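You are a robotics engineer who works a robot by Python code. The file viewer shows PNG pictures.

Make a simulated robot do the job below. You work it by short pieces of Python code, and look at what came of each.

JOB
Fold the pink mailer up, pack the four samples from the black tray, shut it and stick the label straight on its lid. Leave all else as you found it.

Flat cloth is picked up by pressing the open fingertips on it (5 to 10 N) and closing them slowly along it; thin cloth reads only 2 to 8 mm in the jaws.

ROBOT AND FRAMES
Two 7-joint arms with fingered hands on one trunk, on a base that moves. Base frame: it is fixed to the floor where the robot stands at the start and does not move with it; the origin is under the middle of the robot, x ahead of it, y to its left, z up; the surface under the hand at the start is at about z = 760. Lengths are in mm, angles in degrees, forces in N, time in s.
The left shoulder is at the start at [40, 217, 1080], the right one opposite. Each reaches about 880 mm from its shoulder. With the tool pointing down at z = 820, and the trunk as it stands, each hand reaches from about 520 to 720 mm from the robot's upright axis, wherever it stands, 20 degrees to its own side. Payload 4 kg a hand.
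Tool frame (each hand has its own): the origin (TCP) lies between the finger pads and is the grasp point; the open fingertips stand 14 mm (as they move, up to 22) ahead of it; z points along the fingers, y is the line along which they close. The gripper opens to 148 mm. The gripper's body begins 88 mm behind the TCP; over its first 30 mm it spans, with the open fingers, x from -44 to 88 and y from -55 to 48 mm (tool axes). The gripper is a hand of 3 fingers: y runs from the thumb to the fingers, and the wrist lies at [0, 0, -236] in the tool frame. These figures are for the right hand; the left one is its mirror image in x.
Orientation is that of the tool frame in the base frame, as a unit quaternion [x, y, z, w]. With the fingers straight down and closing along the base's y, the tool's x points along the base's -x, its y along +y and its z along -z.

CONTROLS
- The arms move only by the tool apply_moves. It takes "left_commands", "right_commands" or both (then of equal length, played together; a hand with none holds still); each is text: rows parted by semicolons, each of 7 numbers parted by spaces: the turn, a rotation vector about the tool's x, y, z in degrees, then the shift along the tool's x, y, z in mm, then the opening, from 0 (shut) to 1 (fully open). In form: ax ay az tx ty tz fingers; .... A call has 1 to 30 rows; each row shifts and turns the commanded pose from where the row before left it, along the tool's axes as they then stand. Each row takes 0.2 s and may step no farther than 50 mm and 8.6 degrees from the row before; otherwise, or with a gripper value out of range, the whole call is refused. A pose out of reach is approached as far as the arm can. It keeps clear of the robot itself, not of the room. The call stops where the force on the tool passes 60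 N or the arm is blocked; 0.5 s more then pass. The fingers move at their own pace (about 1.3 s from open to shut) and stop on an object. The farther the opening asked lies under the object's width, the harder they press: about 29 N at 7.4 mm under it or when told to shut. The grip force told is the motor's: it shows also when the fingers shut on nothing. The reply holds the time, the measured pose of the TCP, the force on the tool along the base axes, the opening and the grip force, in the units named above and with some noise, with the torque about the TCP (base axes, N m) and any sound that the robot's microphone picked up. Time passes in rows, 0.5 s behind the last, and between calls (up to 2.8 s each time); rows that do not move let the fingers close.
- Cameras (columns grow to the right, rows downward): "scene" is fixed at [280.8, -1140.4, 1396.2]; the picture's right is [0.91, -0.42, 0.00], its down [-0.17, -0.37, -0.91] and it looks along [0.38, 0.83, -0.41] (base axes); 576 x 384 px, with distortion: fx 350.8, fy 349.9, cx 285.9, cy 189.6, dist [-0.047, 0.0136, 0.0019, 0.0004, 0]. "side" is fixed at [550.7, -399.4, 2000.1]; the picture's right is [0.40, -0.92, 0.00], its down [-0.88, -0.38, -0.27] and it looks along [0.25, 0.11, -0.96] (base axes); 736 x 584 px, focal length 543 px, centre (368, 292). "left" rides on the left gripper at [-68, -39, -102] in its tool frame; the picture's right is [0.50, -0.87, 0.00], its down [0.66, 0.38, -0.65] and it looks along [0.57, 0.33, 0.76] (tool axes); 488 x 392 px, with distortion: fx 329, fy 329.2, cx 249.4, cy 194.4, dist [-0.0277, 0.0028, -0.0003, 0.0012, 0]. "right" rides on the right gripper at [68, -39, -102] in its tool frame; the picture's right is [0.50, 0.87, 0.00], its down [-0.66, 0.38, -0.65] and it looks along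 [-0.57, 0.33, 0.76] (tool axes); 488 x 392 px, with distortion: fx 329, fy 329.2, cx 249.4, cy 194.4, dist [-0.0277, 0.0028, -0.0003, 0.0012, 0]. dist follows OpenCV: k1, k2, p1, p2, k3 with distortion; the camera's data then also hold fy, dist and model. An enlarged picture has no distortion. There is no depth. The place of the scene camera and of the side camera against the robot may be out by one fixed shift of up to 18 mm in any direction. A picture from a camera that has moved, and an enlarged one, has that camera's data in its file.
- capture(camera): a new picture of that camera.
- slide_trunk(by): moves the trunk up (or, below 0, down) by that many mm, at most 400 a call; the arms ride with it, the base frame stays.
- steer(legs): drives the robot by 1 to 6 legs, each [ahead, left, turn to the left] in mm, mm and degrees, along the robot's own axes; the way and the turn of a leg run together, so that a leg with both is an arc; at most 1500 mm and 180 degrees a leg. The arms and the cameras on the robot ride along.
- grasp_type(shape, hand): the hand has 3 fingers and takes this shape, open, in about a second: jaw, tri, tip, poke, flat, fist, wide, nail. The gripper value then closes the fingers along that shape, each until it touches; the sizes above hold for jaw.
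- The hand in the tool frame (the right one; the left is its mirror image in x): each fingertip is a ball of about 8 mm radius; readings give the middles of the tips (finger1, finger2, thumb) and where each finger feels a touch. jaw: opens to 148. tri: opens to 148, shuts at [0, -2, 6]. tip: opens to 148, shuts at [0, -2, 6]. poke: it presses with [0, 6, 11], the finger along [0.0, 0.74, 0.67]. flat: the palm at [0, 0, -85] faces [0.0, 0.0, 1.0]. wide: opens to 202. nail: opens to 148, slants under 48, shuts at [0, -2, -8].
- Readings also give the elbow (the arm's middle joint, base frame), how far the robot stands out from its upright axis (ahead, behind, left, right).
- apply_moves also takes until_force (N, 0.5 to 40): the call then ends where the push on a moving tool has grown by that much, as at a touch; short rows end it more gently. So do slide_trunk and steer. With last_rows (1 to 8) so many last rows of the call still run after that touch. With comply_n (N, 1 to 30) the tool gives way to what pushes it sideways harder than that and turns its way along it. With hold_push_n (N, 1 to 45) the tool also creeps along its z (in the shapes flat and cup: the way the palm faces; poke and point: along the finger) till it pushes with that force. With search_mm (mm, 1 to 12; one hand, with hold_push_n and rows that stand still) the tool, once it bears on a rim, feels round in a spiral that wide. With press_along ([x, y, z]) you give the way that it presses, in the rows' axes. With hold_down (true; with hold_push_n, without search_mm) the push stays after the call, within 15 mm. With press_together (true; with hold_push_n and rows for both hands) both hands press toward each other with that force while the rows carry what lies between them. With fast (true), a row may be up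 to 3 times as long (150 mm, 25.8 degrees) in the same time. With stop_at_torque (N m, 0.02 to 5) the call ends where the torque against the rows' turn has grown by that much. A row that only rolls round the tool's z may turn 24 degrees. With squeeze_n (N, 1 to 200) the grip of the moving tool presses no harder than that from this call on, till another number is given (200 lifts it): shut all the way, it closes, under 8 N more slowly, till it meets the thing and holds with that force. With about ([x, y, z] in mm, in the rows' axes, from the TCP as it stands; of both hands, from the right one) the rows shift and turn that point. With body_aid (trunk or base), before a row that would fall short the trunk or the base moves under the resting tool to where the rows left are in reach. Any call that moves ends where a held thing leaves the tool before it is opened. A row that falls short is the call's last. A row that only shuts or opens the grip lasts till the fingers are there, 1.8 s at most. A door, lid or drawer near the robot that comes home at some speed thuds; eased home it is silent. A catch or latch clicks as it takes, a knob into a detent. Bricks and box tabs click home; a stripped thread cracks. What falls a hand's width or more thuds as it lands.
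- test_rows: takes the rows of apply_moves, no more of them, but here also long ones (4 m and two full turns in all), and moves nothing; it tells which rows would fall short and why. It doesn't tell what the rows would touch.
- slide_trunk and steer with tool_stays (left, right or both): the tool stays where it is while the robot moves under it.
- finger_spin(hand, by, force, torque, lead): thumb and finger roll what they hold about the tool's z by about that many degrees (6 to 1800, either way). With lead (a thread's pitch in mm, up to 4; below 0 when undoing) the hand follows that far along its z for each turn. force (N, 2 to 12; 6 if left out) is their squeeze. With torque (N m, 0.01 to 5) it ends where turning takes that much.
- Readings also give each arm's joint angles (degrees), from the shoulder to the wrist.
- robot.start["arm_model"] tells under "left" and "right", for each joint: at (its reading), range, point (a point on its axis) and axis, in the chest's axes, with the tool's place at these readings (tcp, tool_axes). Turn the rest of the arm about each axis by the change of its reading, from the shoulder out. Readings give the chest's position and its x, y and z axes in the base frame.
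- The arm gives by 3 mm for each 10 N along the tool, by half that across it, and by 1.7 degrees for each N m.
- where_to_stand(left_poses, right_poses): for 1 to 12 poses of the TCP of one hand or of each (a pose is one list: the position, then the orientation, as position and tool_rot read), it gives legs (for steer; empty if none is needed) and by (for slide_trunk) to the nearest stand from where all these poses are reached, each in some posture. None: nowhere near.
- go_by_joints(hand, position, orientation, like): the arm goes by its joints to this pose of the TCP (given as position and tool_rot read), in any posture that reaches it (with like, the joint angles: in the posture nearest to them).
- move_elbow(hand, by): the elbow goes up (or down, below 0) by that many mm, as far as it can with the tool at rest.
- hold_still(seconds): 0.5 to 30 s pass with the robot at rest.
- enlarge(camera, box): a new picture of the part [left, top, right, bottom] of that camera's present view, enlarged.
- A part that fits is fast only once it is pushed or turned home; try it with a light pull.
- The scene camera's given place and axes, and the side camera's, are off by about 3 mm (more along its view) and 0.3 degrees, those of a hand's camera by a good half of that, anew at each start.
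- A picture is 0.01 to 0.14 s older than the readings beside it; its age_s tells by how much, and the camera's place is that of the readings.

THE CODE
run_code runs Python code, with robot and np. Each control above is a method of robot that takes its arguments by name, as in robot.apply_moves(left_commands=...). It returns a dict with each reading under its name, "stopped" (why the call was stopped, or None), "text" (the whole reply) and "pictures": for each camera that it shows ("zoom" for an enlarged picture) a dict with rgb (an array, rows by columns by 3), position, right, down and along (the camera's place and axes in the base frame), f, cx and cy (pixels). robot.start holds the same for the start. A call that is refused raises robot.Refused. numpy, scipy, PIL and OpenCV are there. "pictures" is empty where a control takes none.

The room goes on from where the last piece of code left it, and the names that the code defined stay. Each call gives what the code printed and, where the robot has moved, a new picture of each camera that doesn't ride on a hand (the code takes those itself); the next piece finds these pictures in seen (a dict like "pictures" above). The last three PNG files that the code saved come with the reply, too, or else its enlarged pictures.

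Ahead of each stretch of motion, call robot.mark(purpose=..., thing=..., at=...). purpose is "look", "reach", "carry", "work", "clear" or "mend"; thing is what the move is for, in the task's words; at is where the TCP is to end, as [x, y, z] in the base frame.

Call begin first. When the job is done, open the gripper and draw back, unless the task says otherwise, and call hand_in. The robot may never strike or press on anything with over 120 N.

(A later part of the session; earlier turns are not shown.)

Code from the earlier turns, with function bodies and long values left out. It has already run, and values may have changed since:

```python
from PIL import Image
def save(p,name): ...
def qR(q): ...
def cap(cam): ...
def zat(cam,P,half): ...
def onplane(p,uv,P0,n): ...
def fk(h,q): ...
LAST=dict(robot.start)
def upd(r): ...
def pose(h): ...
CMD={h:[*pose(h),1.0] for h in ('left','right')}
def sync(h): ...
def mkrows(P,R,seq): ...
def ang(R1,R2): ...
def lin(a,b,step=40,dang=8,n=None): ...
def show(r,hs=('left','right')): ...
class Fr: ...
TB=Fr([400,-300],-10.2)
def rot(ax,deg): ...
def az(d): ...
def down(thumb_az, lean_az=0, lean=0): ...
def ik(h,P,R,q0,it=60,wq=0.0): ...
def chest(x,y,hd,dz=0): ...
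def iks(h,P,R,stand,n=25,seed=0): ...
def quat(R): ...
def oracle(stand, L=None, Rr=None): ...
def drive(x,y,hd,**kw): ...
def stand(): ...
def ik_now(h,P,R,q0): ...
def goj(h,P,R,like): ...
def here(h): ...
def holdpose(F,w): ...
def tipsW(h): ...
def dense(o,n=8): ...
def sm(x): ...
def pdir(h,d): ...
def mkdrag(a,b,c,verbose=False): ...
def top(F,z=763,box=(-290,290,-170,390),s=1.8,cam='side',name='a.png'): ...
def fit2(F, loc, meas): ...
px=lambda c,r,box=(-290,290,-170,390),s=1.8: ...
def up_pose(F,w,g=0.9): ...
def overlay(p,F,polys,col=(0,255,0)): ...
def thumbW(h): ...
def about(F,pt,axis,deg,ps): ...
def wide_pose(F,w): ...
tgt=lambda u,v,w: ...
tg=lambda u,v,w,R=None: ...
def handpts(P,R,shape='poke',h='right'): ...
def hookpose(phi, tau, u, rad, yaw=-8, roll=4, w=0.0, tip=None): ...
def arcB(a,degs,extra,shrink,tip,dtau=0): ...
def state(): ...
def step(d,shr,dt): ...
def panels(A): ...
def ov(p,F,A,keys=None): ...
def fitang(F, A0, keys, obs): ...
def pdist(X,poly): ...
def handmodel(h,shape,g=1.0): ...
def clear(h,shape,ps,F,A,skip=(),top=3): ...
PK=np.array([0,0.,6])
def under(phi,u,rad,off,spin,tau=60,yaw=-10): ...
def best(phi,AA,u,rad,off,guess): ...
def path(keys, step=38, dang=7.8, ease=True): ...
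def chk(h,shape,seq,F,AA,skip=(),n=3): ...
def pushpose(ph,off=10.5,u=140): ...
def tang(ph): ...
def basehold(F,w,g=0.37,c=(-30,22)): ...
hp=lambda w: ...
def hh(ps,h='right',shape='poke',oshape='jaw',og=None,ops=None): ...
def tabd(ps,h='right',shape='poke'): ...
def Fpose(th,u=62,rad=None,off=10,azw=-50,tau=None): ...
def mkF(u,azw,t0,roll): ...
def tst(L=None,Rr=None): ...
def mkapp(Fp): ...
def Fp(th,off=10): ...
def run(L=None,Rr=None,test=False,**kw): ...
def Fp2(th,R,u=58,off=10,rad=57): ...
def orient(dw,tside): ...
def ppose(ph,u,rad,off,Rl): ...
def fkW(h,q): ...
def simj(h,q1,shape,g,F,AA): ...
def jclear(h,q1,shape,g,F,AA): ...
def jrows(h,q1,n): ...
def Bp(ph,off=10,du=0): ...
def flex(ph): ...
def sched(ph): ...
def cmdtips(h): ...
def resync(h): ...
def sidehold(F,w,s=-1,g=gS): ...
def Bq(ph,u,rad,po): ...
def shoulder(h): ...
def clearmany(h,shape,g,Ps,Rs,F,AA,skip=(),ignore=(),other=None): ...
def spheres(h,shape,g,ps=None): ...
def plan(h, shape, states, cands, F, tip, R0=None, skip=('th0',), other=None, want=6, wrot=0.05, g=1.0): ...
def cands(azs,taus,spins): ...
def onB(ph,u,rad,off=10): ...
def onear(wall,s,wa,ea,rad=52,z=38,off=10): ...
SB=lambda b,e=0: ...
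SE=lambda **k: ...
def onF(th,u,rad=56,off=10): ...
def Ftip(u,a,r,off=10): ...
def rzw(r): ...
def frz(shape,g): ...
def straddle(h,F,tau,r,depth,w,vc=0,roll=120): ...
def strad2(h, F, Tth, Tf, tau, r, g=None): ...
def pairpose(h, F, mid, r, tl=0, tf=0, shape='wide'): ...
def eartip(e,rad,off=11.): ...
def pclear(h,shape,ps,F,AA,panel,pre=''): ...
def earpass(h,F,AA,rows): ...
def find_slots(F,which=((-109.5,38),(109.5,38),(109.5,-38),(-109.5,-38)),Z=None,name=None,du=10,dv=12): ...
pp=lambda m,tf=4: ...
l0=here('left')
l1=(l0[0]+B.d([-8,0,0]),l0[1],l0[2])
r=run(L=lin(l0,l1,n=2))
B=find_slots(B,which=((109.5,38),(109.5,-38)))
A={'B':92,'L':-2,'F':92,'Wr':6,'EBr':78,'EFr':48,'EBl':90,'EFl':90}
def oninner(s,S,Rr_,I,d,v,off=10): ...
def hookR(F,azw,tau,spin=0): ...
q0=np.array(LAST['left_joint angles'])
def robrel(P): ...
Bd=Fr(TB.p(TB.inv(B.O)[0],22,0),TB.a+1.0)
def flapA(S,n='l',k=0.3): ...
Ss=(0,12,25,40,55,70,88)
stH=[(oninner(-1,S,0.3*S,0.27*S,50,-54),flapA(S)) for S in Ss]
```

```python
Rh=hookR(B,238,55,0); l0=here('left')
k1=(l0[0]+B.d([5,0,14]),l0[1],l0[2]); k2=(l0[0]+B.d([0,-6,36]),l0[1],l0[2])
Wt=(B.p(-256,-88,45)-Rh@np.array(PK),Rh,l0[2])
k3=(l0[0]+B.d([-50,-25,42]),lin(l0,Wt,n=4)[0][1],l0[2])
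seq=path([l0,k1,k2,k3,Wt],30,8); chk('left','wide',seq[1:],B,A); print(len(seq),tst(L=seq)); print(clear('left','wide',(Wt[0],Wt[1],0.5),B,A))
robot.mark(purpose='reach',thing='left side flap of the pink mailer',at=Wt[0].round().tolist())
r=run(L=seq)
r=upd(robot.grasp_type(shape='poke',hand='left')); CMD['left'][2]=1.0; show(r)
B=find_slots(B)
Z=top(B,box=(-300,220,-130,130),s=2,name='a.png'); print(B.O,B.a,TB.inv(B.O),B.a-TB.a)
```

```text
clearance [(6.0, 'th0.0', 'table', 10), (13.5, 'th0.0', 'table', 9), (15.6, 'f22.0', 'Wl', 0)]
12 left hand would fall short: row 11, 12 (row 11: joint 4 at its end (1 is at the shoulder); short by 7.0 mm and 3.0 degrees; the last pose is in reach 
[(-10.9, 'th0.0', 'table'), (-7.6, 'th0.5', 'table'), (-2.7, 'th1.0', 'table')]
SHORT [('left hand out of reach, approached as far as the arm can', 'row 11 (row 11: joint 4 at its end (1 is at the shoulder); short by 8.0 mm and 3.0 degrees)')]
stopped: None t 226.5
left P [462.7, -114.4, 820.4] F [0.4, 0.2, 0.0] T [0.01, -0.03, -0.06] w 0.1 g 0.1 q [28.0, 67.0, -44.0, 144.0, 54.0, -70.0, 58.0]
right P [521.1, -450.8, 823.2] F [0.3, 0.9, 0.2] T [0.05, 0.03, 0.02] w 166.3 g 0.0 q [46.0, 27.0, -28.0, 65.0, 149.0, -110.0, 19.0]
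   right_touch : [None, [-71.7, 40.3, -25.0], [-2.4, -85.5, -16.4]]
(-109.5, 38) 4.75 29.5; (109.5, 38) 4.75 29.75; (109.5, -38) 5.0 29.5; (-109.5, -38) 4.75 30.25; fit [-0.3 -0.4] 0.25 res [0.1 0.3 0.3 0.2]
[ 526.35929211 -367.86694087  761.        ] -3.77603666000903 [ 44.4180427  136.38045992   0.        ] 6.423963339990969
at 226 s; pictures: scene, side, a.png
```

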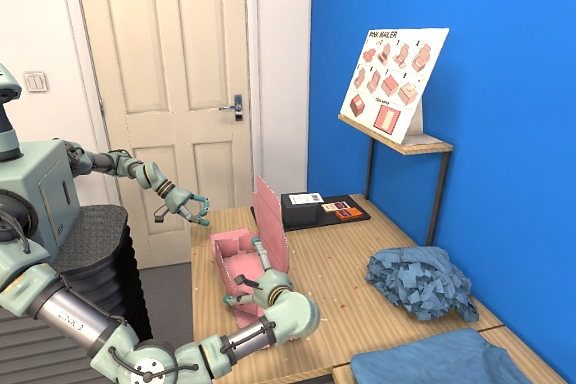

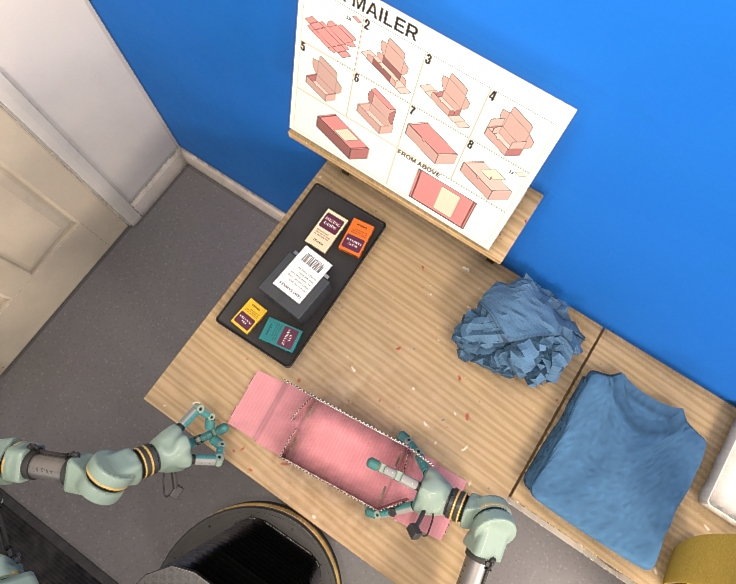

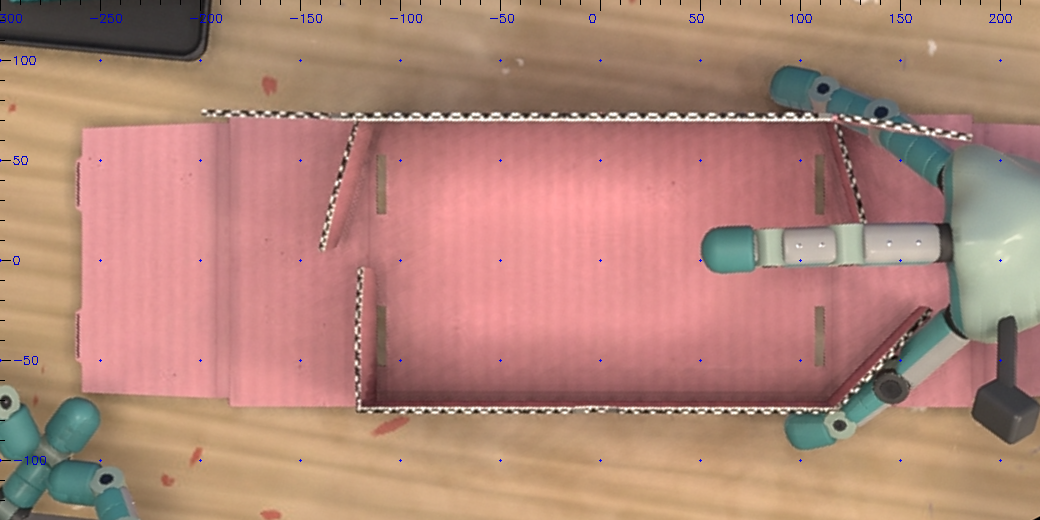

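```python
A={'B':91,'L':-2,'F':93,'Wr':6,'EBr':78,'EFr':48,'EBl':75,'EFl':90}
def hookseq(h,F,orients,Ss,d=50,v=-53):
    s=1 if h=='right' else -1
    return [(F.p(oninner(s,S,0.3*S,0.27*S,d,v))-hookR(F,*o)@np.array(PK),hookR(F,*o),1.0) for S,o in zip(Ss,orients)]
Ss=(0,12,25,40,55,70,88); ors=[(238,55,0),(236,54,0),(232,52,0),(228,48,0),(224,44,0),(220,40,0),(216,35,0)]
H=hookseq('left',B,ors,Ss); Rh=H[0][1]
E1=(B.p(-252,-86,-12)-Rh@np.array(PK),Rh,1.0); E2=(B.p(-242,-53,-15)-Rh@np.array(PK),Rh,1.0)
print([clear('left','poke',k,B,flapA(S),skip=('th0',),top=30)[0] for k,S in list(zip(H,Ss))[1:]])
ok=tst(L=path([here('left'),E1,E2],20)+path([E2]+H,20)); print(ok)
if ok=='OK':
    x,y,hd=LAST['robot x, y, heading']; dth=TB.a-B.a; Ot=TB.p(44.4,12,0); Pn=Ot+rot('w',dth)@(np.array([x,y,761])-B.O)
    robot.mark(purpose='carry',thing='pink mailer',at=(Ot+rot('w',dth)@(pose('right')[0]-B.O)).round().tolist())
    r=drive(Pn[0],Pn[1],hd+dth); show(r)
    B=find_slots(Fr(Ot,TB.a),du=16,dv=22); print(TB.inv(B.O),B.a-TB.a)
    Z=top(B,box=(-300,300,-150,130),s=1.8,name='a.png')
```

```text
[(1.8, 'th1.0', 'Il'), (5.6, 'th1.0', 'Il'), (5.6, 'f10.0', 'Il'), (10.1, 'f10.0', 'Il'), (15.5, 'th1.0', 'Il'), (15.3, 'th1.0', 'Il')]
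OK
None [-109.8, -185.7, -14.9]
stopped: None t 228.2
left P [367.1, -88.4, 822.4] F [0.5, 0.2, -0.4] T [-0.02, 0.0, -0.01] w 0.1 g 0.0 q [27.0, 68.0, -43.0, 145.0, 53.0, -68.0, 58.0]
right P [389.4, -428.9, 824.7] F [0.1, 0.2, -0.5] T [0.0, 0.01, -0.01] w 166.2 g 0.5 q [45.0, 27.0, -28.0, 67.0, 148.0, -109.0, 20.0]
   right_touch : [None, [-72.3, 39.7, -24.0], [-2.1, -86.5, -14.9]]
(-109.5, 38) 32.0 4.25; (109.5, 38) 5.75 11.75; (109.5, -38) 9.5 21.0; (-109.5, -38) 4.75 58.75; NO FIT
[44.4 12.   0. ] 0.0
at 228 s; pictures: scene, side, a.png
```

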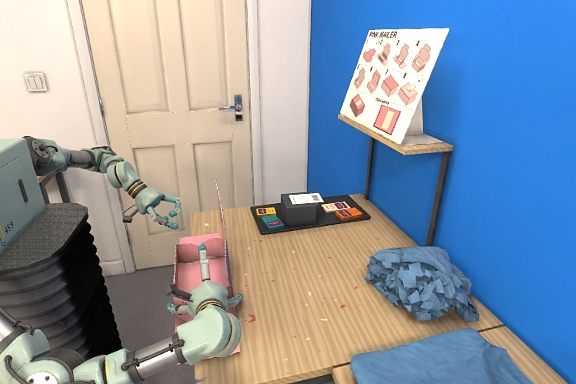

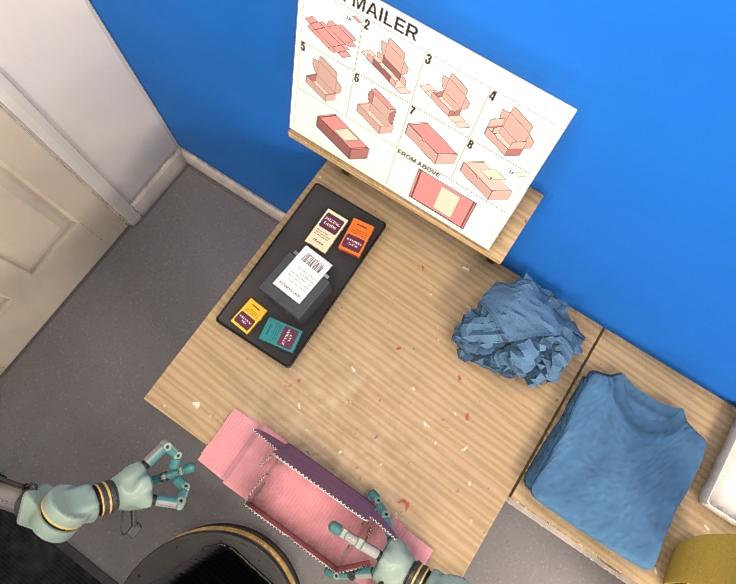

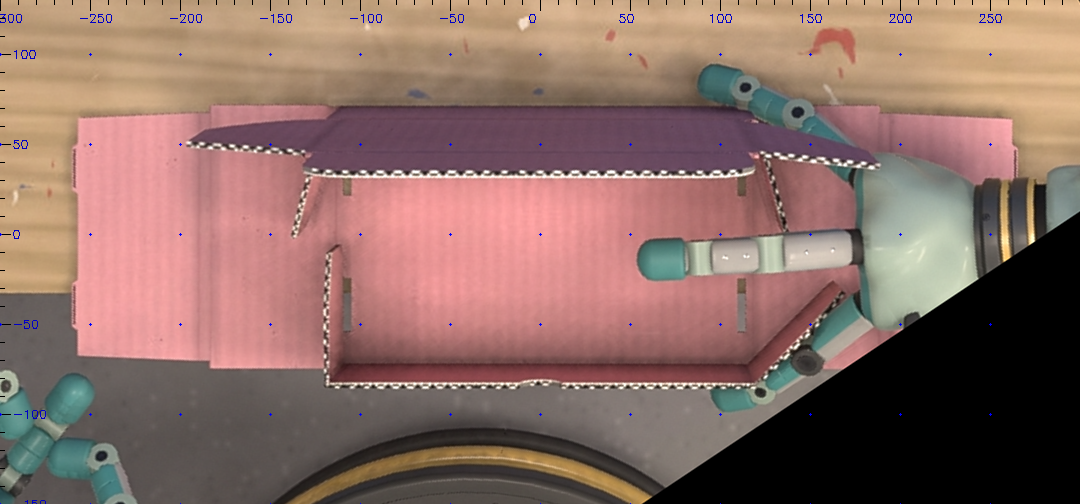

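```python
B=fit2(B,[(-259,66),(-259,-66),(259,66),(-185,73),(-185,-73),(185,73)],[(-256.7,64.4),(-256.7,-67.2),(262.2,63.3),(-182.8,71.1),(-182.8,-74.4),(188.3,71.1)])
print(resync('left'),resync('right'))
H=hookseq('left',B,ors,Ss,v=-51); Rh=H[0][1]
E1=(B.p(-254,-88,-10)-Rh@np.array(PK),Rh,1.0); E2=(B.p(-243,-53,-16)-Rh@np.array(PK),Rh,1.0)
E1b=(B.p(-252,-80,-17)-Rh@np.array(PK),Rh,1.0)
ap=path([here('left'),E1,E1b,E2],18); up=path([E2]+H[:3],14)
chk('left','poke',ap,B,A); ok=tst(L=ap+up); print(ok)
if ok=='OK':
    robot.mark(purpose='work',thing='left side flap of the pink mailer',at=H[-1][0].round().tolist())
    r=run(L=ap+up); show(r)
    print([B.inv(t).round(1) for t in tipsW('left')])
    Image.fromarray(ov(zat('scene',B.p(-150,0,40),50),B,flapA(25),['Sl','Il','base','EBl','EFl'])).save('b.png')
    Image.fromarray(ov(zat('side',B.p(-150,0,40),90),B,flapA(25),['Sl','Il','base'])).save('a.png'); Image.fromarray(ov(cap('left'),B,flapA(25))).save('c.png')
```

```text
fit [ 2.5 -1.9] -0.12 res [0.4 0.2 0.6 0.6 0.2 0.7]
[ 0.7  1.3 -0.7] [-2.4  0.4 -0.2]
clearance [(-26.1, 'th0.5', 'table', 4), (-25.7, 'th0.5', 'table', 5), (-25.1, 'th0.5', 'table', 6)]
OK
stopped: None t 231.5
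left P [388.9, -110.0, 824.5] F [0.3, 1.5, -1.1] T [0.01, 0.02, 0.01] w 0.1 g 0.0 q [30.0, 65.0, -45.0, 140.0, 55.0, -63.0, 54.0]
right P [389.5, -429.5, 824.9] F [0.0, -1.5, 3.0] T [-0.06, 0.05, 0.03] w 167.0 g 0.1 q [45.0, 27.0, -28.0, 67.0, 148.0, -109.0, 20.0]
   left_touch : [None, None, [-3.3, 6.3, 4.2]]
   right_touch : [None, [-70.4, 41.5, -23.8], [-1.8, -86.3, -16.5]]
   left joints allow a turn about the tool's z of : [280.0, -130.0]
[array([-230.5,  -81.3,   91.4]), array([-256.6,  -60.6,   89.6]), array([-229.5,  -51.5,   60. ])]
at 231 s; pictures: scene, side, b.png, a.png, c.png
```

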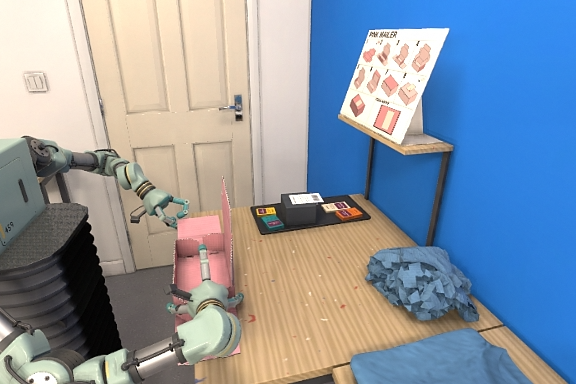

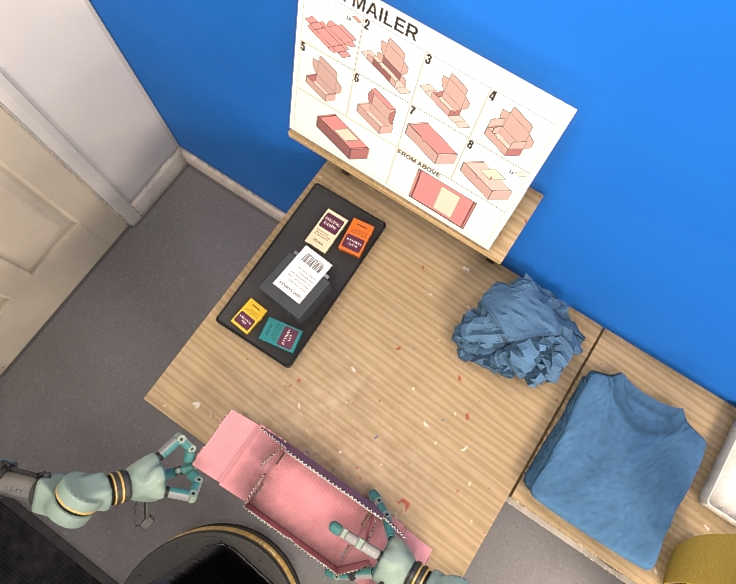

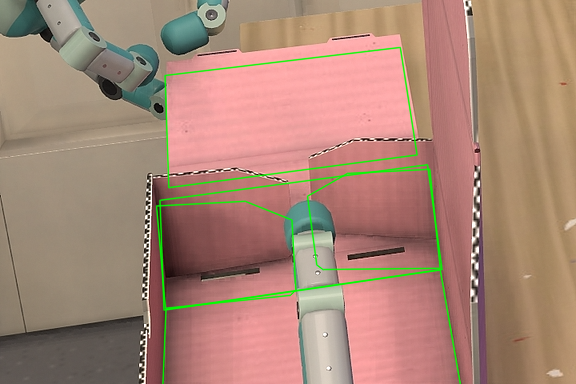

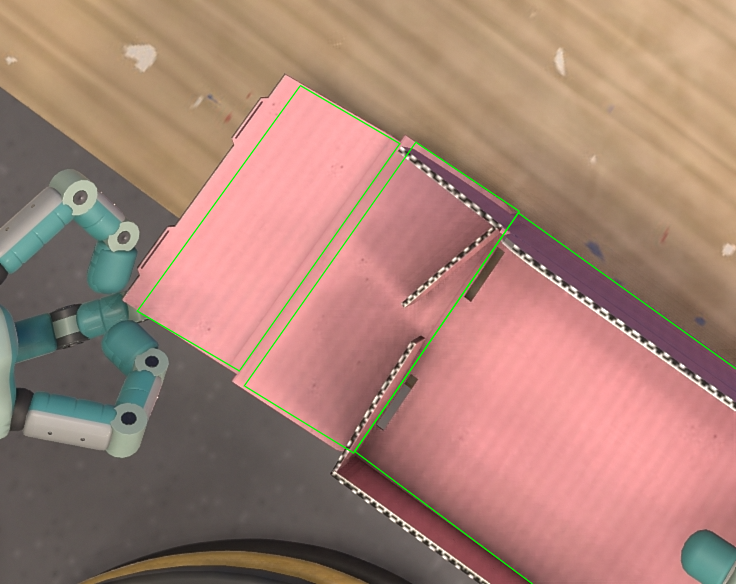

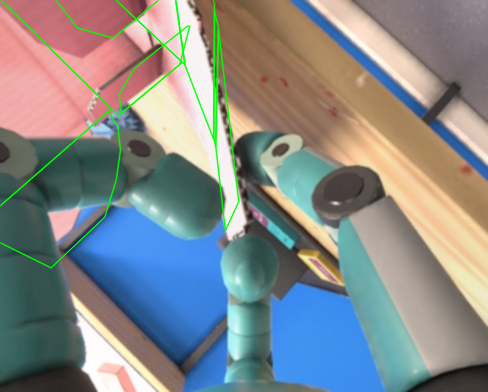

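```python
H=hookseq('left',B,ors,Ss,d=46,v=-50)
seq=path([here('left')]+H[3:6],16); ok=tst(L=seq); print(ok)
if ok=='OK':
    r=run(L=seq); show(r)
    print([B.inv(t).round(1) for t in tipsW('left')])
    Image.fromarray(ov(zat('scene',B.p(-130,0,60),50),B,flapA(70),['Sl','Il','base','EBl','EFl'])).save('b.png')
    Image.fromarray(ov(zat('side',B.p(-130,0,60),90),B,flapA(70),['Sl','Il','base'])).save('a.png'); Image.fromarray(ov(cap('right'),B,flapA(70))).save('c.png')
```

```text
OK
stopped: None t 234.4
left P [374.0, -202.9, 885.0] F [0.2, 0.7, -0.5] T [0.03, -0.01, 0.0] w 0.1 g 0.0 q [63.0, 48.0, -57.0, 135.0, 90.0, -92.0, 62.0]
right P [389.4, -428.8, 824.1] F [0.1, -1.4, 1.1] T [-0.05, 0.02, 0.03] w 166.6 g 0.4 q [45.0, 27.0, -28.0, 67.0, 148.0, -109.0, 20.0]
   left_touch : [None, None, [-4.6, 0.7, 15.1]]
   right_touch : [None, [-72.0, 39.5, -22.8], [-2.5, -85.9, -16.1]]
   left joints allow a turn about the tool's z of : [230.0, -110.0]
[array([-137.1,  -75. ,  155.4]), array([-158.5,  -49.5,  153.7]), array([-135.4,  -50.6,  119.7])]
at 234 s; pictures: scene, side, b.png, a.png, c.png
```

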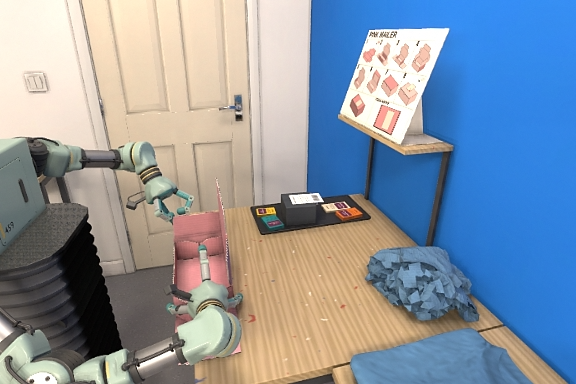

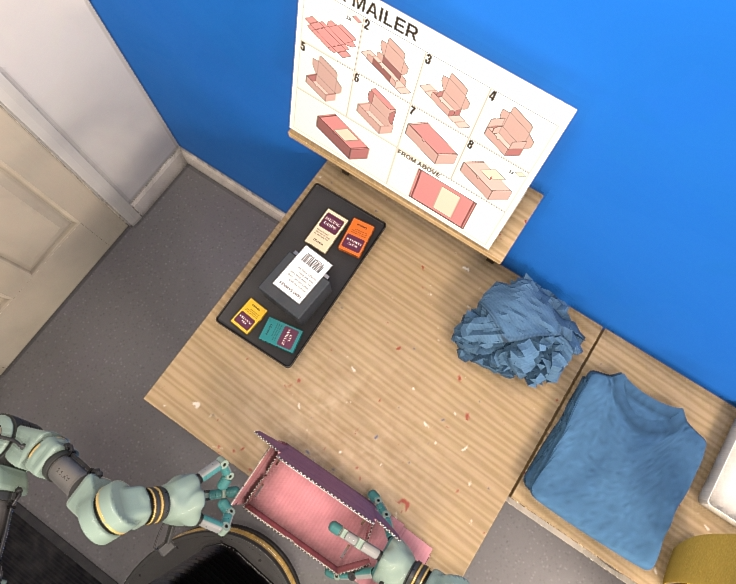

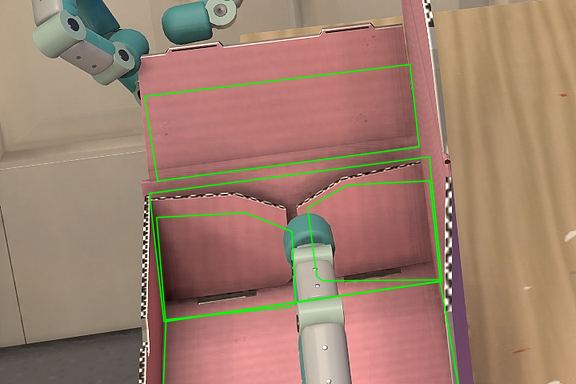

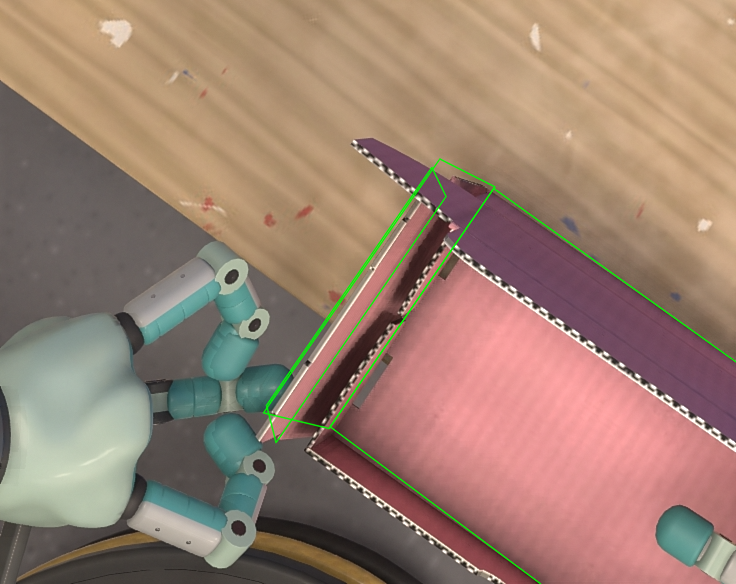

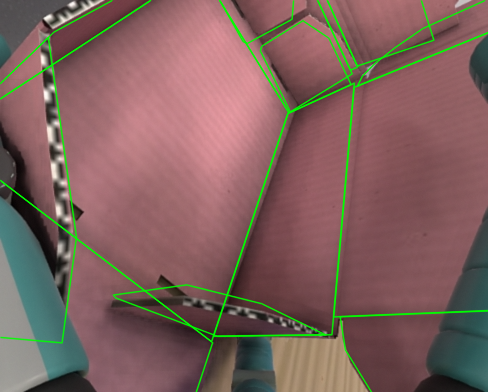

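```python
FA=lambda S,R_,I,n='l',**k:SE(**{'S'+n:S,'R'+n:R_,'I'+n:I,'EB'+n:90,'EF'+n:90,**k})
def pk(F,T,o): R=hookR(F,*o); return (F.p(T)-R@np.array(PK),R,1.0)
sts=[((86,12,10),44,-46,(215,38,0)),((89,26,24),43,-40,(210,34,0)),((89,42,40),43,-34,(207,30,0)),((89,54,52),43,-30,(205,27,0))]
H2=[pk(B,oninner(-1,*a,d,v),o) for a,d,v,o in sts]
print([clear('left','poke',k,B,FA(*a),skip=('th0',),top=1) for k,(a,*_) in zip(H2,sts)])
seq=path([here('left')]+H2,15); ok=tst(L=seq); print(ok,len(seq))
if ok=='OK':
    robot.mark(purpose='work',thing='left inner wall of the pink mailer',at=H2[-1][0].round().tolist())
    r=run(L=seq); show(r)
    print([B.inv(t).round(1) for t in tipsW('left')]); AA=FA(89,54,52)
    Image.fromarray(ov(zat('scene',B.p(-110,0,60),50),B,AA,['Sl','Il','base'])).save('b.png')
    Image.fromarray(ov(zat('side',B.p(-110,0,60),90),B,AA,['Sl','Il','base'])).save('a.png'); Image.fromarray(ov(cap('left'),B,AA)).save('c.png')
```

```text
[[(10.1, 'f10.5', 'Il')], [(16.1, 'th1.0', 'Il')], [(10.7, 'th1.0', 'Il')], [(4.3, 'th1.0', 'Il')]]
OK 7
stopped: None t 236.5
left P [383.7, -274.1, 839.2] F [-0.4, 0.2, 3.7] T [0.0, 0.01, 0.0] w 0.1 g 0.1 q [69.0, 33.0, -66.0, 115.0, 100.0, -98.0, 46.0]
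right P [389.3, -429.0, 824.0] F [-1.0, -2.1, 0.9] T [-0.04, -0.06, -0.02] w 166.7 g 0.8 q [45.0, 27.0, -28.0, 67.0, 148.0, -108.0, 20.0]
   left_touch : [None, None, [3.3, -4.7, 10.4]]
   right_touch : [None, [-72.6, 39.3, -22.9], [-1.9, -86.3, -16.8]]
   left joints allow a turn about the tool's z of : [220.0, -130.0]
[array([-67.7, -49. , 111.8]), array([-82.3, -19.1, 110.2]), array([-65.7, -29.3,  76. ])]
at 237 s; pictures: scene, side, b.png, a.png, c.png
```

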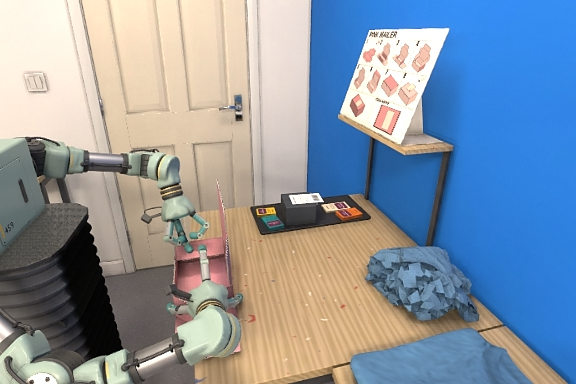

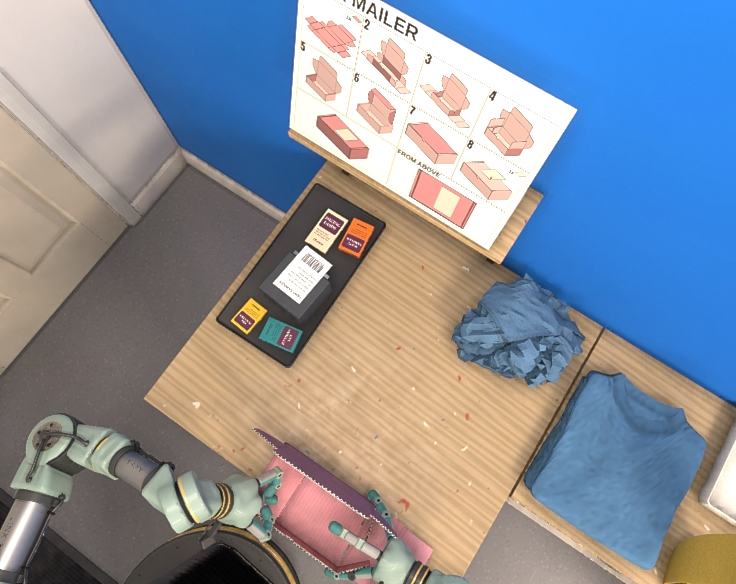

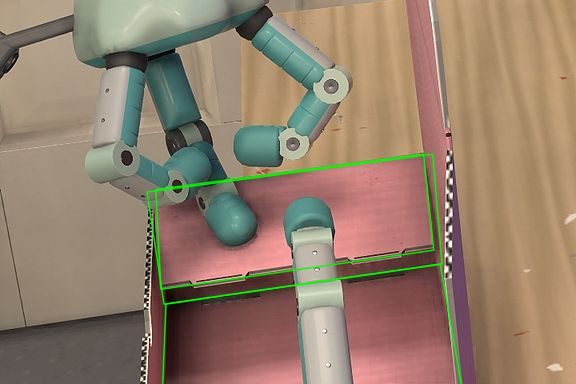

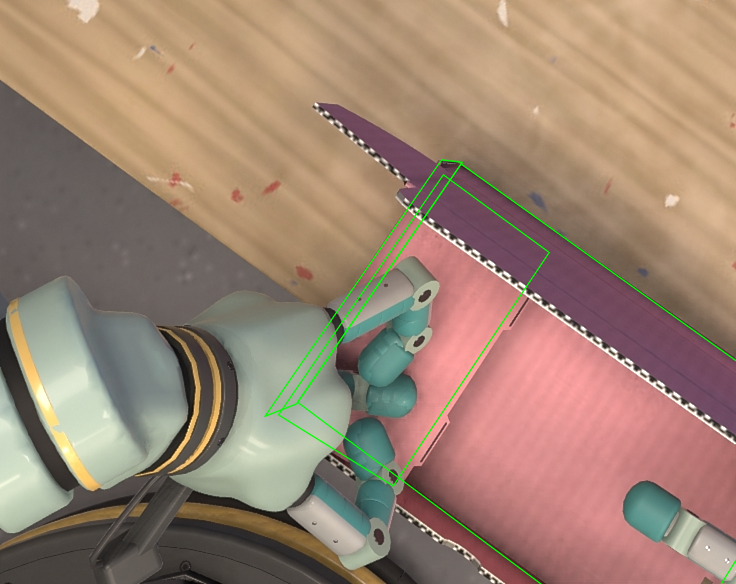

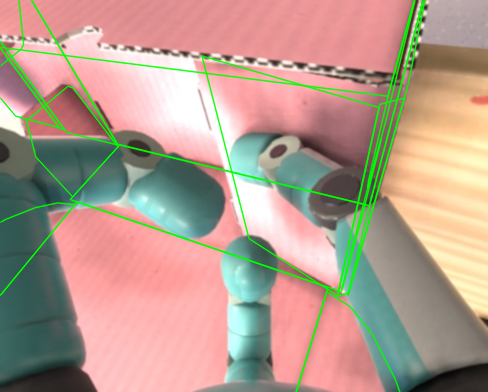

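```python
back=[pk(B,oninner(-1,*a,d,v),o) for a,d,v,o in (((85,38,36),43,-30,(203,28,0)),((68,24,22),43,-26,(198,28,0)),((48,16,14),43,-20,(192,27,0)))]
Rj=B.R(rot('u',3)@rot('v',-25)@down(180)); J0=(B.p(-268,-8,84),Rj,1.0)
seq=path([here('left')]+back+[J0],24); ok=tst(L=seq); print(ok,len(seq)); print(clear('left','jaw',J0,B,FA(35,12,12)))
if ok=='OK':
    robot.mark(purpose='reach',thing='left side wall of the pink mailer',at=J0[0].round().tolist())
    r=run(L=seq); AA=FA(42,15,15)
    Image.fromarray(ov(zat('scene',B.p(-150,0,60),50),B,AA,['Sl','Il','base'])).save('b.png')
    Image.fromarray(ov(zat('side',B.p(-150,0,60),90),B,AA,['Sl','Il','base'])).save('a.png'); Image.fromarray(ov(cap('left'),B,AA)).save('c.png'); show(r)
```

```text
OK 10
[(6.3, 'f20.0', 'Il'), (11.4, 'f20.5', 'Il'), (13.3, 'f10.0', 'Il')]
stopped: None t 239.7
left P [441.6, -84.2, 844.3] F [0.3, -0.8, -0.2] T [0.02, -0.02, 0.02] w 0.1 g 0.1 q [62.0, 54.0, -52.0, 104.0, 124.0, -104.0, -10.0]
right P [389.5, -428.4, 824.0] F [0.6, -0.2, -0.1] T [0.03, 0.01, 0.0] w 166.5 g 0.8 q [45.0, 27.0, -28.0, 67.0, 148.0, -109.0, 20.0]
   right_touch : [None, [-72.1, 39.9, -22.2], [-2.2, -85.9, -15.7]]
   left joints allow a turn about the tool's z of : [190.0, -200.0]
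at 240 s; pictures: scene, side, b.png, a.png, c.png
```

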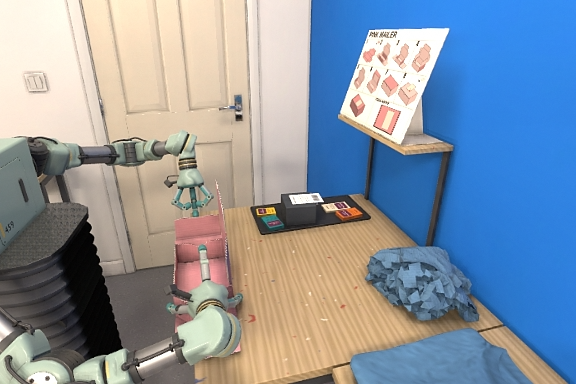

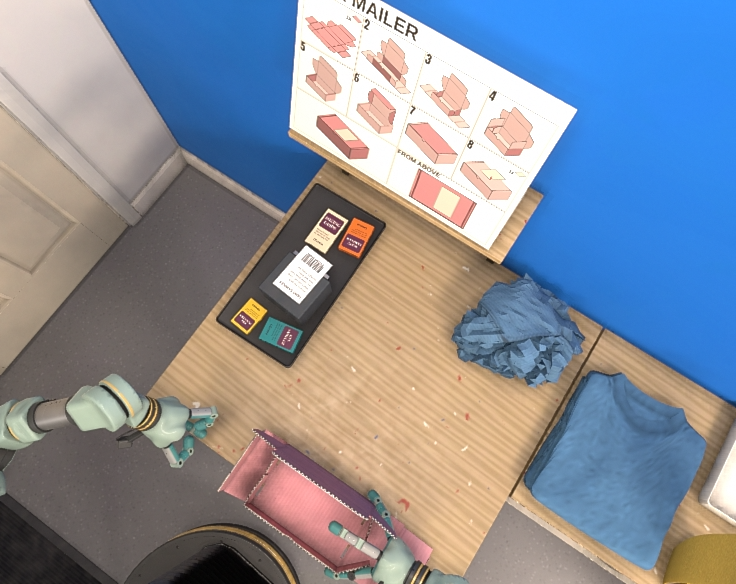

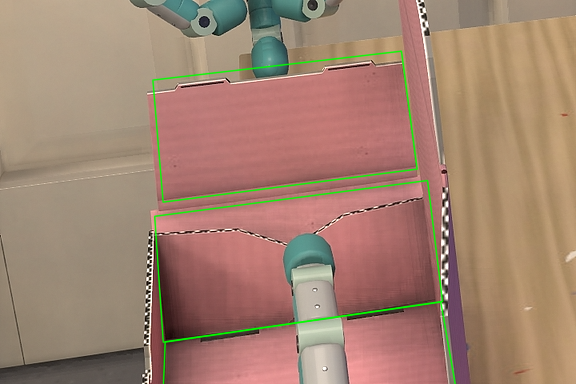

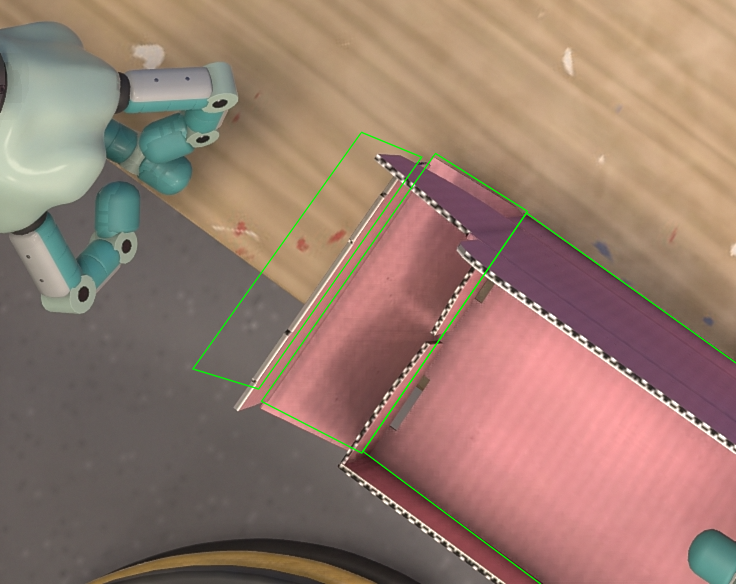

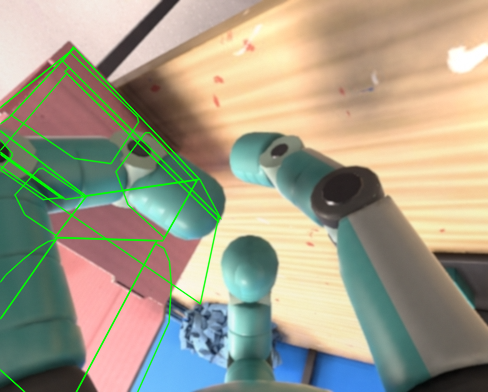

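```python
r=upd(robot.grasp_type(shape='jaw',hand='left'))
def jawpose(h,F,mid,r,tl,tf=3,g=None):
    s=1 if h=='right' else -1; Rm=rot('u',tf)@rot('v',s*tl)@down(0 if s>0 else 180)
    return (F.p(np.array(mid,float)-Rm@np.array([0,r/2,6])),F.R(Rm),(r-8)/74 if g is None else g)
J1=jawpose('left',B,(-192,-3,90),46,24)
seq=[(p[0],p[1],J1[2]) for p in lin(here('left'),J1,n=5)]
chk('left','jaw',seq,B,FA(42,28,27)); ok=tst(L=seq); print(ok)
if ok=='OK':
    r=run(L=seq); show(r); print(LAST['left_fingertips'],[B.inv(t).round(1) for t in tipsW('left')])
```

```text
clearance [(15.9, 'f10.0', 'Il', 4), (26.3, 'f10.0', 'Il', 3), (36.7, 'f10.0', 'Il', 2)]
OK
stopped: None t 242.2
left P [438.1, -134.8, 848.2] F [-0.4, 0.8, 0.0] T [-0.02, -0.01, 0.0] w 71.2 g 0.1 q [66.0, 48.0, -56.0, 104.0, 121.0, -104.0, -3.0]
right P [389.5, -428.4, 824.0] F [0.1, 0.6, 0.6] T [0.02, 0.01, 0.0] w 166.5 g 0.7 q [45.0, 27.0, -28.0, 67.0, 148.0, -109.0, 20.0]
   right_touch : [None, [-72.6, 40.6, -22.3], [-1.7, -85.8, -15.6]]
   left joints allow a turn about the tool's z of : [200.0, -190.0]
[[-34.5, 20.2, 4.3], [35.4, 20.0, 5.1], [0.0, -45.8, 6.5]] [array([-196.3,  -37. ,   89.7]), array([-195.8,   32.8,   92.7]), array([-255.4,   -0.7,   62.5])]
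at 242 s; pictures: scene, side
```

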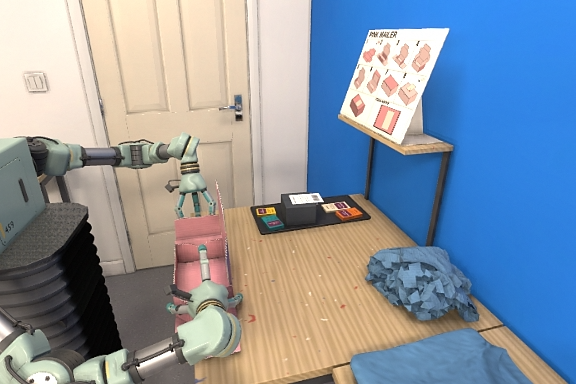

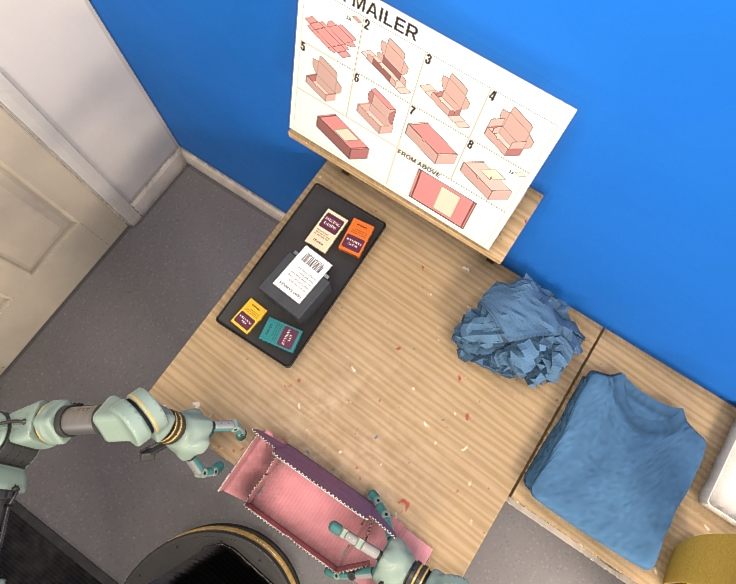

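```python
def jp(h,F,mid,tl,g,tf=3,off=(0,20,4.7)):
    s=1 if h=='right' else -1; Rm=rot('u',tf)@rot('v',s*tl)@down(0 if s>0 else 180)
    return (F.p(np.array(mid,float)-Rm@np.array(off)),F.R(Rm),g)
g0=CMD['left'][2]
angs=[(45,29,27),(60,31,29),(76,34,32),(87,41,39),(90,49,47),(90,58,56),(90,66,64)]; ds=[44,44,44,44,44,46,50]; tls=[24,24,24,24,23,21,18]
RK=[jp('left',B,oninner(-1,*a,d,-2,9.5),tl,g0) for a,d,tl in zip(angs,ds,tls)]
for k,a in zip(RK,angs): print(a,B.inv(k[0]+k[1]@np.array([0,-45.8,6.5])).round(),clear('left','jaw',k,B,FA(*a),skip=('f10','f20'),top=2))
seq=path([here('left')]+RK,14,4); ok=tst(L=seq); print(ok,len(seq))
if ok=='OK':
    robot.mark(purpose='work',thing='left inner wall of the pink mailer',at=B.p(-108,0,30).round().tolist())
    r=run(L=seq); show(r); print([B.inv(t).round(1) for t in tipsW('left')]); AA=FA(*angs[-1])
    Image.fromarray(ov(zat('scene',B.p(-110,0,50),40),B,AA,['Sl','Il','base'])).save('b.png')
    Image.fromarray(ov(cap('right'),B,AA,['Sl','Il','base'])).save('a.png'); Image.fromarray(ov(cap('left'),B,AA)).save('c.png')
```

```text
(45, 29, 27) [-227.   -1.   73.] [(2.1, 'f11.0', 'Il'), (3.0, 'f21.0', 'Il')]
(60, 31, 29) [-196.   -1.   82.] [(7.7, 'f11.0', 'Il'), (10.2, 'f21.0', 'Il')]
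(76, 34, 32) [-161.   -1.   80.] [(10.5, 'f22.0', 'Wl'), (11.6, 'f22.0', 'L')]
(87, 41, 39) [-134.   -1.   66.] [(4.4, 'th0.0', 'Sl'), (4.6, 'th0.0', 'Rl')]
(90, 49, 47) [-126.   -1.   52.] [(-0.3, 'th0.0', 'Sl'), (3.7, 'th0.0', 'EFl')]
(90, 58, 56) [-125.   -1.   38.] [(-1.2, 'th0.0', 'Sl'), (2.0, 'th0.0', 'EFl')]
(90, 66, 64) [-127.   -1.   25.] [(1.1, 'th0.0', 'Sl'), (4.3, 'th0.0', 'EFl')]
OK 14
stopped: None t 245.8
left P [415.6, -263.7, 805.8] F [-0.9, -0.6, 2.1] T [0.01, 0.1, 0.02] w 77.1 g 0.0 q [69.0, 28.0, -67.0, 100.0, 110.0, -105.0, 13.0]
right P [389.4, -428.4, 824.0] F [-0.4, 0.7, -0.1] T [-0.01, -0.03, -0.01] w 166.5 g 0.6 q [45.0, 27.0, -28.0, 67.0, 148.0, -109.0, 20.0]
   left_touch : [[-43.4, 20.8, 15.1], None, None]
   right_touch : [None, [-72.0, 39.8, -21.6], [-2.2, -86.1, -14.9]]
   left joints allow a turn about the tool's z of : [200.0, -170.0]
[array([-60.1, -41.4,  44.5]), array([-61.8,  38.8,  48. ]), array([-1.27e+02, -1.00e-01,  2.46e+01])]
at 246 s; pictures: scene, side, b.png, a.png, c.png
```

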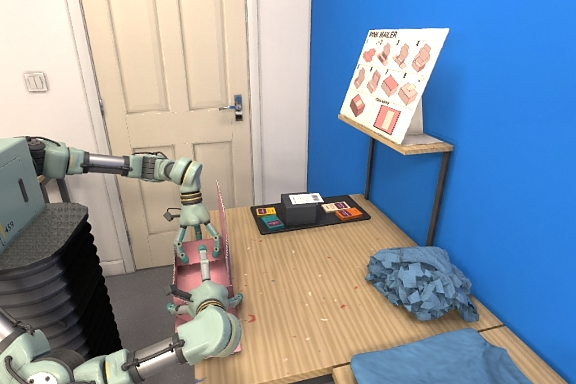

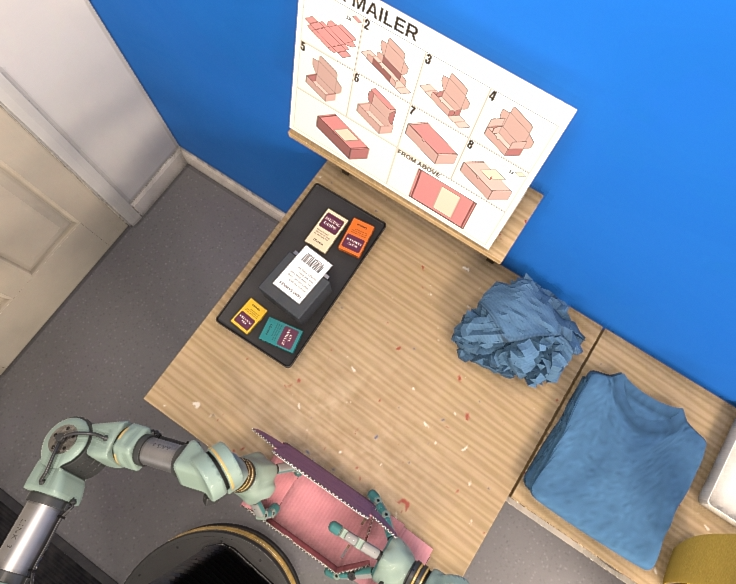

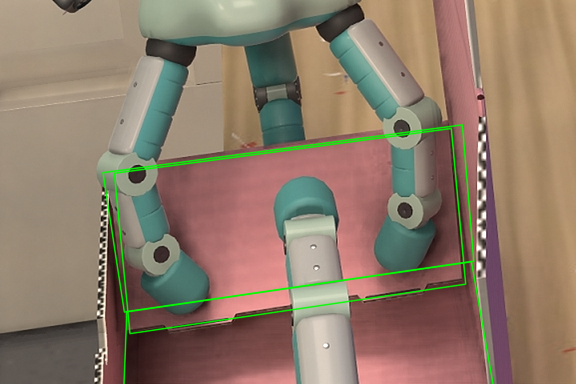

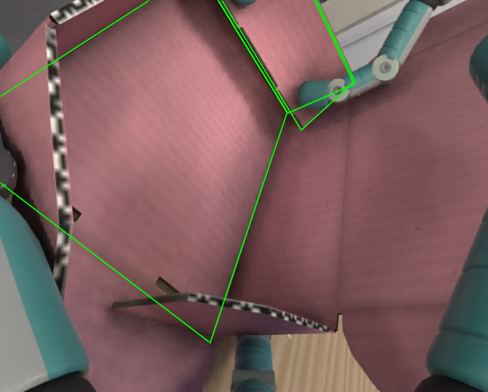

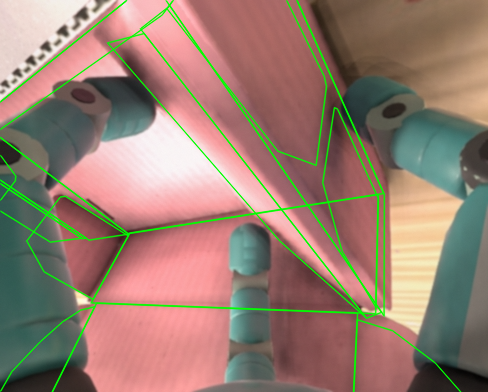

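```python
def jt(h,F,thumb,r,tl,g,tf=2):
    s=1 if h=='right' else -1; Rm=rot('u',tf)@rot('v',s*tl)@down(0 if s>0 else 180)
    return (F.p(np.array(thumb,float)-Rm@np.array([0,-r,6])),F.R(Rm),g)
C1=jt('left',B,(-125,-1,25),31,9,0.31)
seq=[(p[0],p[1],C1[2]) for p in lin(here('left'),C1,n=4)]
r=run(L=seq,squeeze_n=20); show(r); print(LAST['left_fingertips'],[B.inv(t).round(1) for t in tipsW('left')]); AA=FA(90,78,77)
Image.fromarray(ov(zat('scene',B.p(-110,0,50),40),B,AA,['Sl','Il','base'])).save('b.png'); Image.fromarray(ov(cap('left'),B,AA,['Sl','Il','Rl'])).save('c.png')
```

```text
stopped: None t 247.2
left P [417.7, -253.3, 794.9] F [1.3, 4.4, 0.6] T [0.03, -0.01, -0.01] w 37.1 g 8.1 q [73.0, 26.0, -73.0, 97.0, 112.0, -111.0, 18.0]
right P [388.5, -431.3, 823.8] F [-0.9, -5.5, 0.2] T [-0.19, 0.04, 0.03] w 166.7 g 0.2 q [45.0, 27.0, -28.0, 67.0, 148.0, -109.0, 20.0]
   left_touch : [None, None, [-0.2, -18.6, 3.2]]
   right_touch : [None, [-72.0, 40.4, -23.4], [-1.9, -86.8, -15.8]]
   left joints allow a turn about the tool's z of : [210.0, -190.0]
[[-7.5, 3.7, -1.9], [5.5, 1.8, -2.2], [-0.2, -24.8, 2.1]] [array([-92.7,  -8.7,  36.1]), array([-94.6,   4.3,  36.5]), array([-120.2,   -1. ,   28. ])]
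at 248 s; pictures: scene, side, b.png, c.png
```

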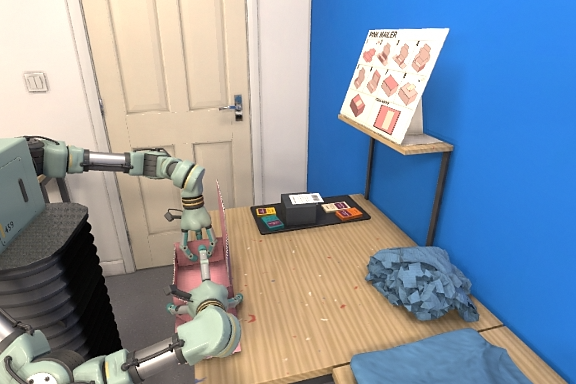

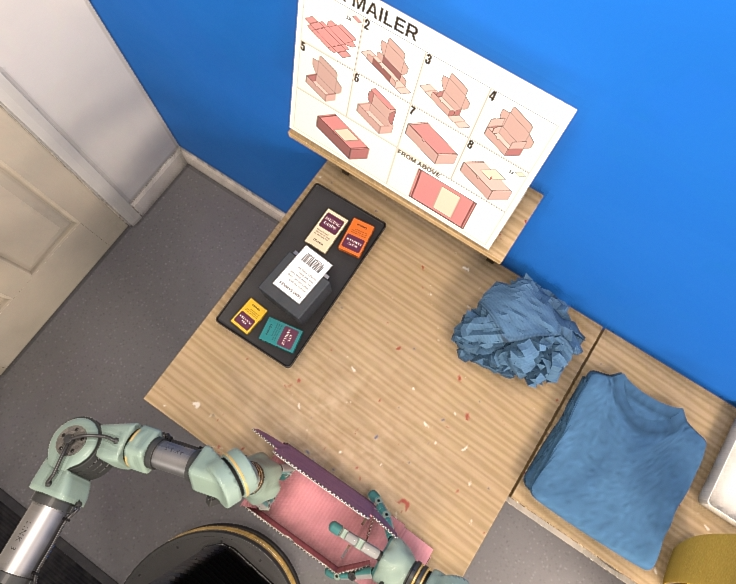

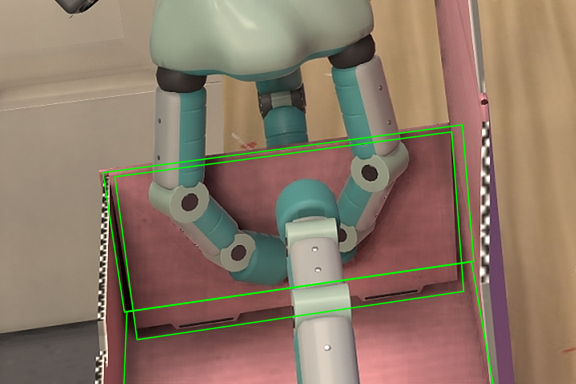

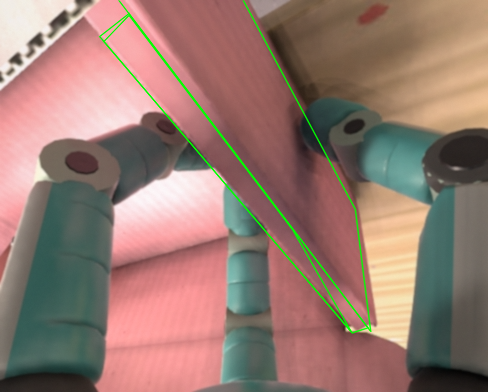

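```python
C2=jp('left',B,(-102,-2,31),0,0.0,tf=2,off=(0,3,-2))
seq=[(p[0],p[1],0.0) for p in lin(here('left'),C2,n=4)]+[C2]*2
r=run(L=seq,squeeze_n=25); show(r); print(LAST['left_fingertips'],[B.inv(t).round(1) for t in tipsW('left')]); AA=FA(90,90,90)
Image.fromarray(ov(zat('scene',B.p(-110,0,35),36),B,AA,['Sl','base'])).save('b.png'); Image.fromarray(ov(cap('left'),B,AA,['Sl','Il','Rl'])).save('c.png')
save(zat('right',B.p(-110,30,10),60),'a.png')
```

```text
stopped: None t 249.8
left P [419.1, -244.9, 792.0] F [1.1, -0.5, 3.5] T [-0.06, -0.01, 0.03] w 22.0 g 24.5 q [77.0, 23.0, -79.0, 95.0, 116.0, -118.0, 24.0]
right P [389.0, -428.6, 824.1] F [-0.1, -0.1, -0.4] T [0.0, -0.04, 0.01] w 166.5 g 0.9 q [45.0, 27.0, -28.0, 68.0, 148.0, -108.0, 20.0]
   left_mean force : [1.06, -0.13, 2.87]
   left_touch : [None, None, [-0.3, -13.8, 3.8]]
   right_mean force : [-0.49, -0.1, 0.15]
   right_touch : [None, [-72.3, 40.1, -20.9], [-1.6, -86.5, -16.3]]
   left joints allow a turn about the tool's z of : [210.0, -160.0]
[[-6.9, 1.6, 0.6], [1.5, 0.7, 0.1], [0.2, -19.5, 3.7]] [array([-103. ,   -8.1,   30.1]), array([-103.8,    0.3,   31. ]), array([-124. ,   -0.8,   27.2])]
at 250 s; pictures: scene, side, b.png, c.png, a.png
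```

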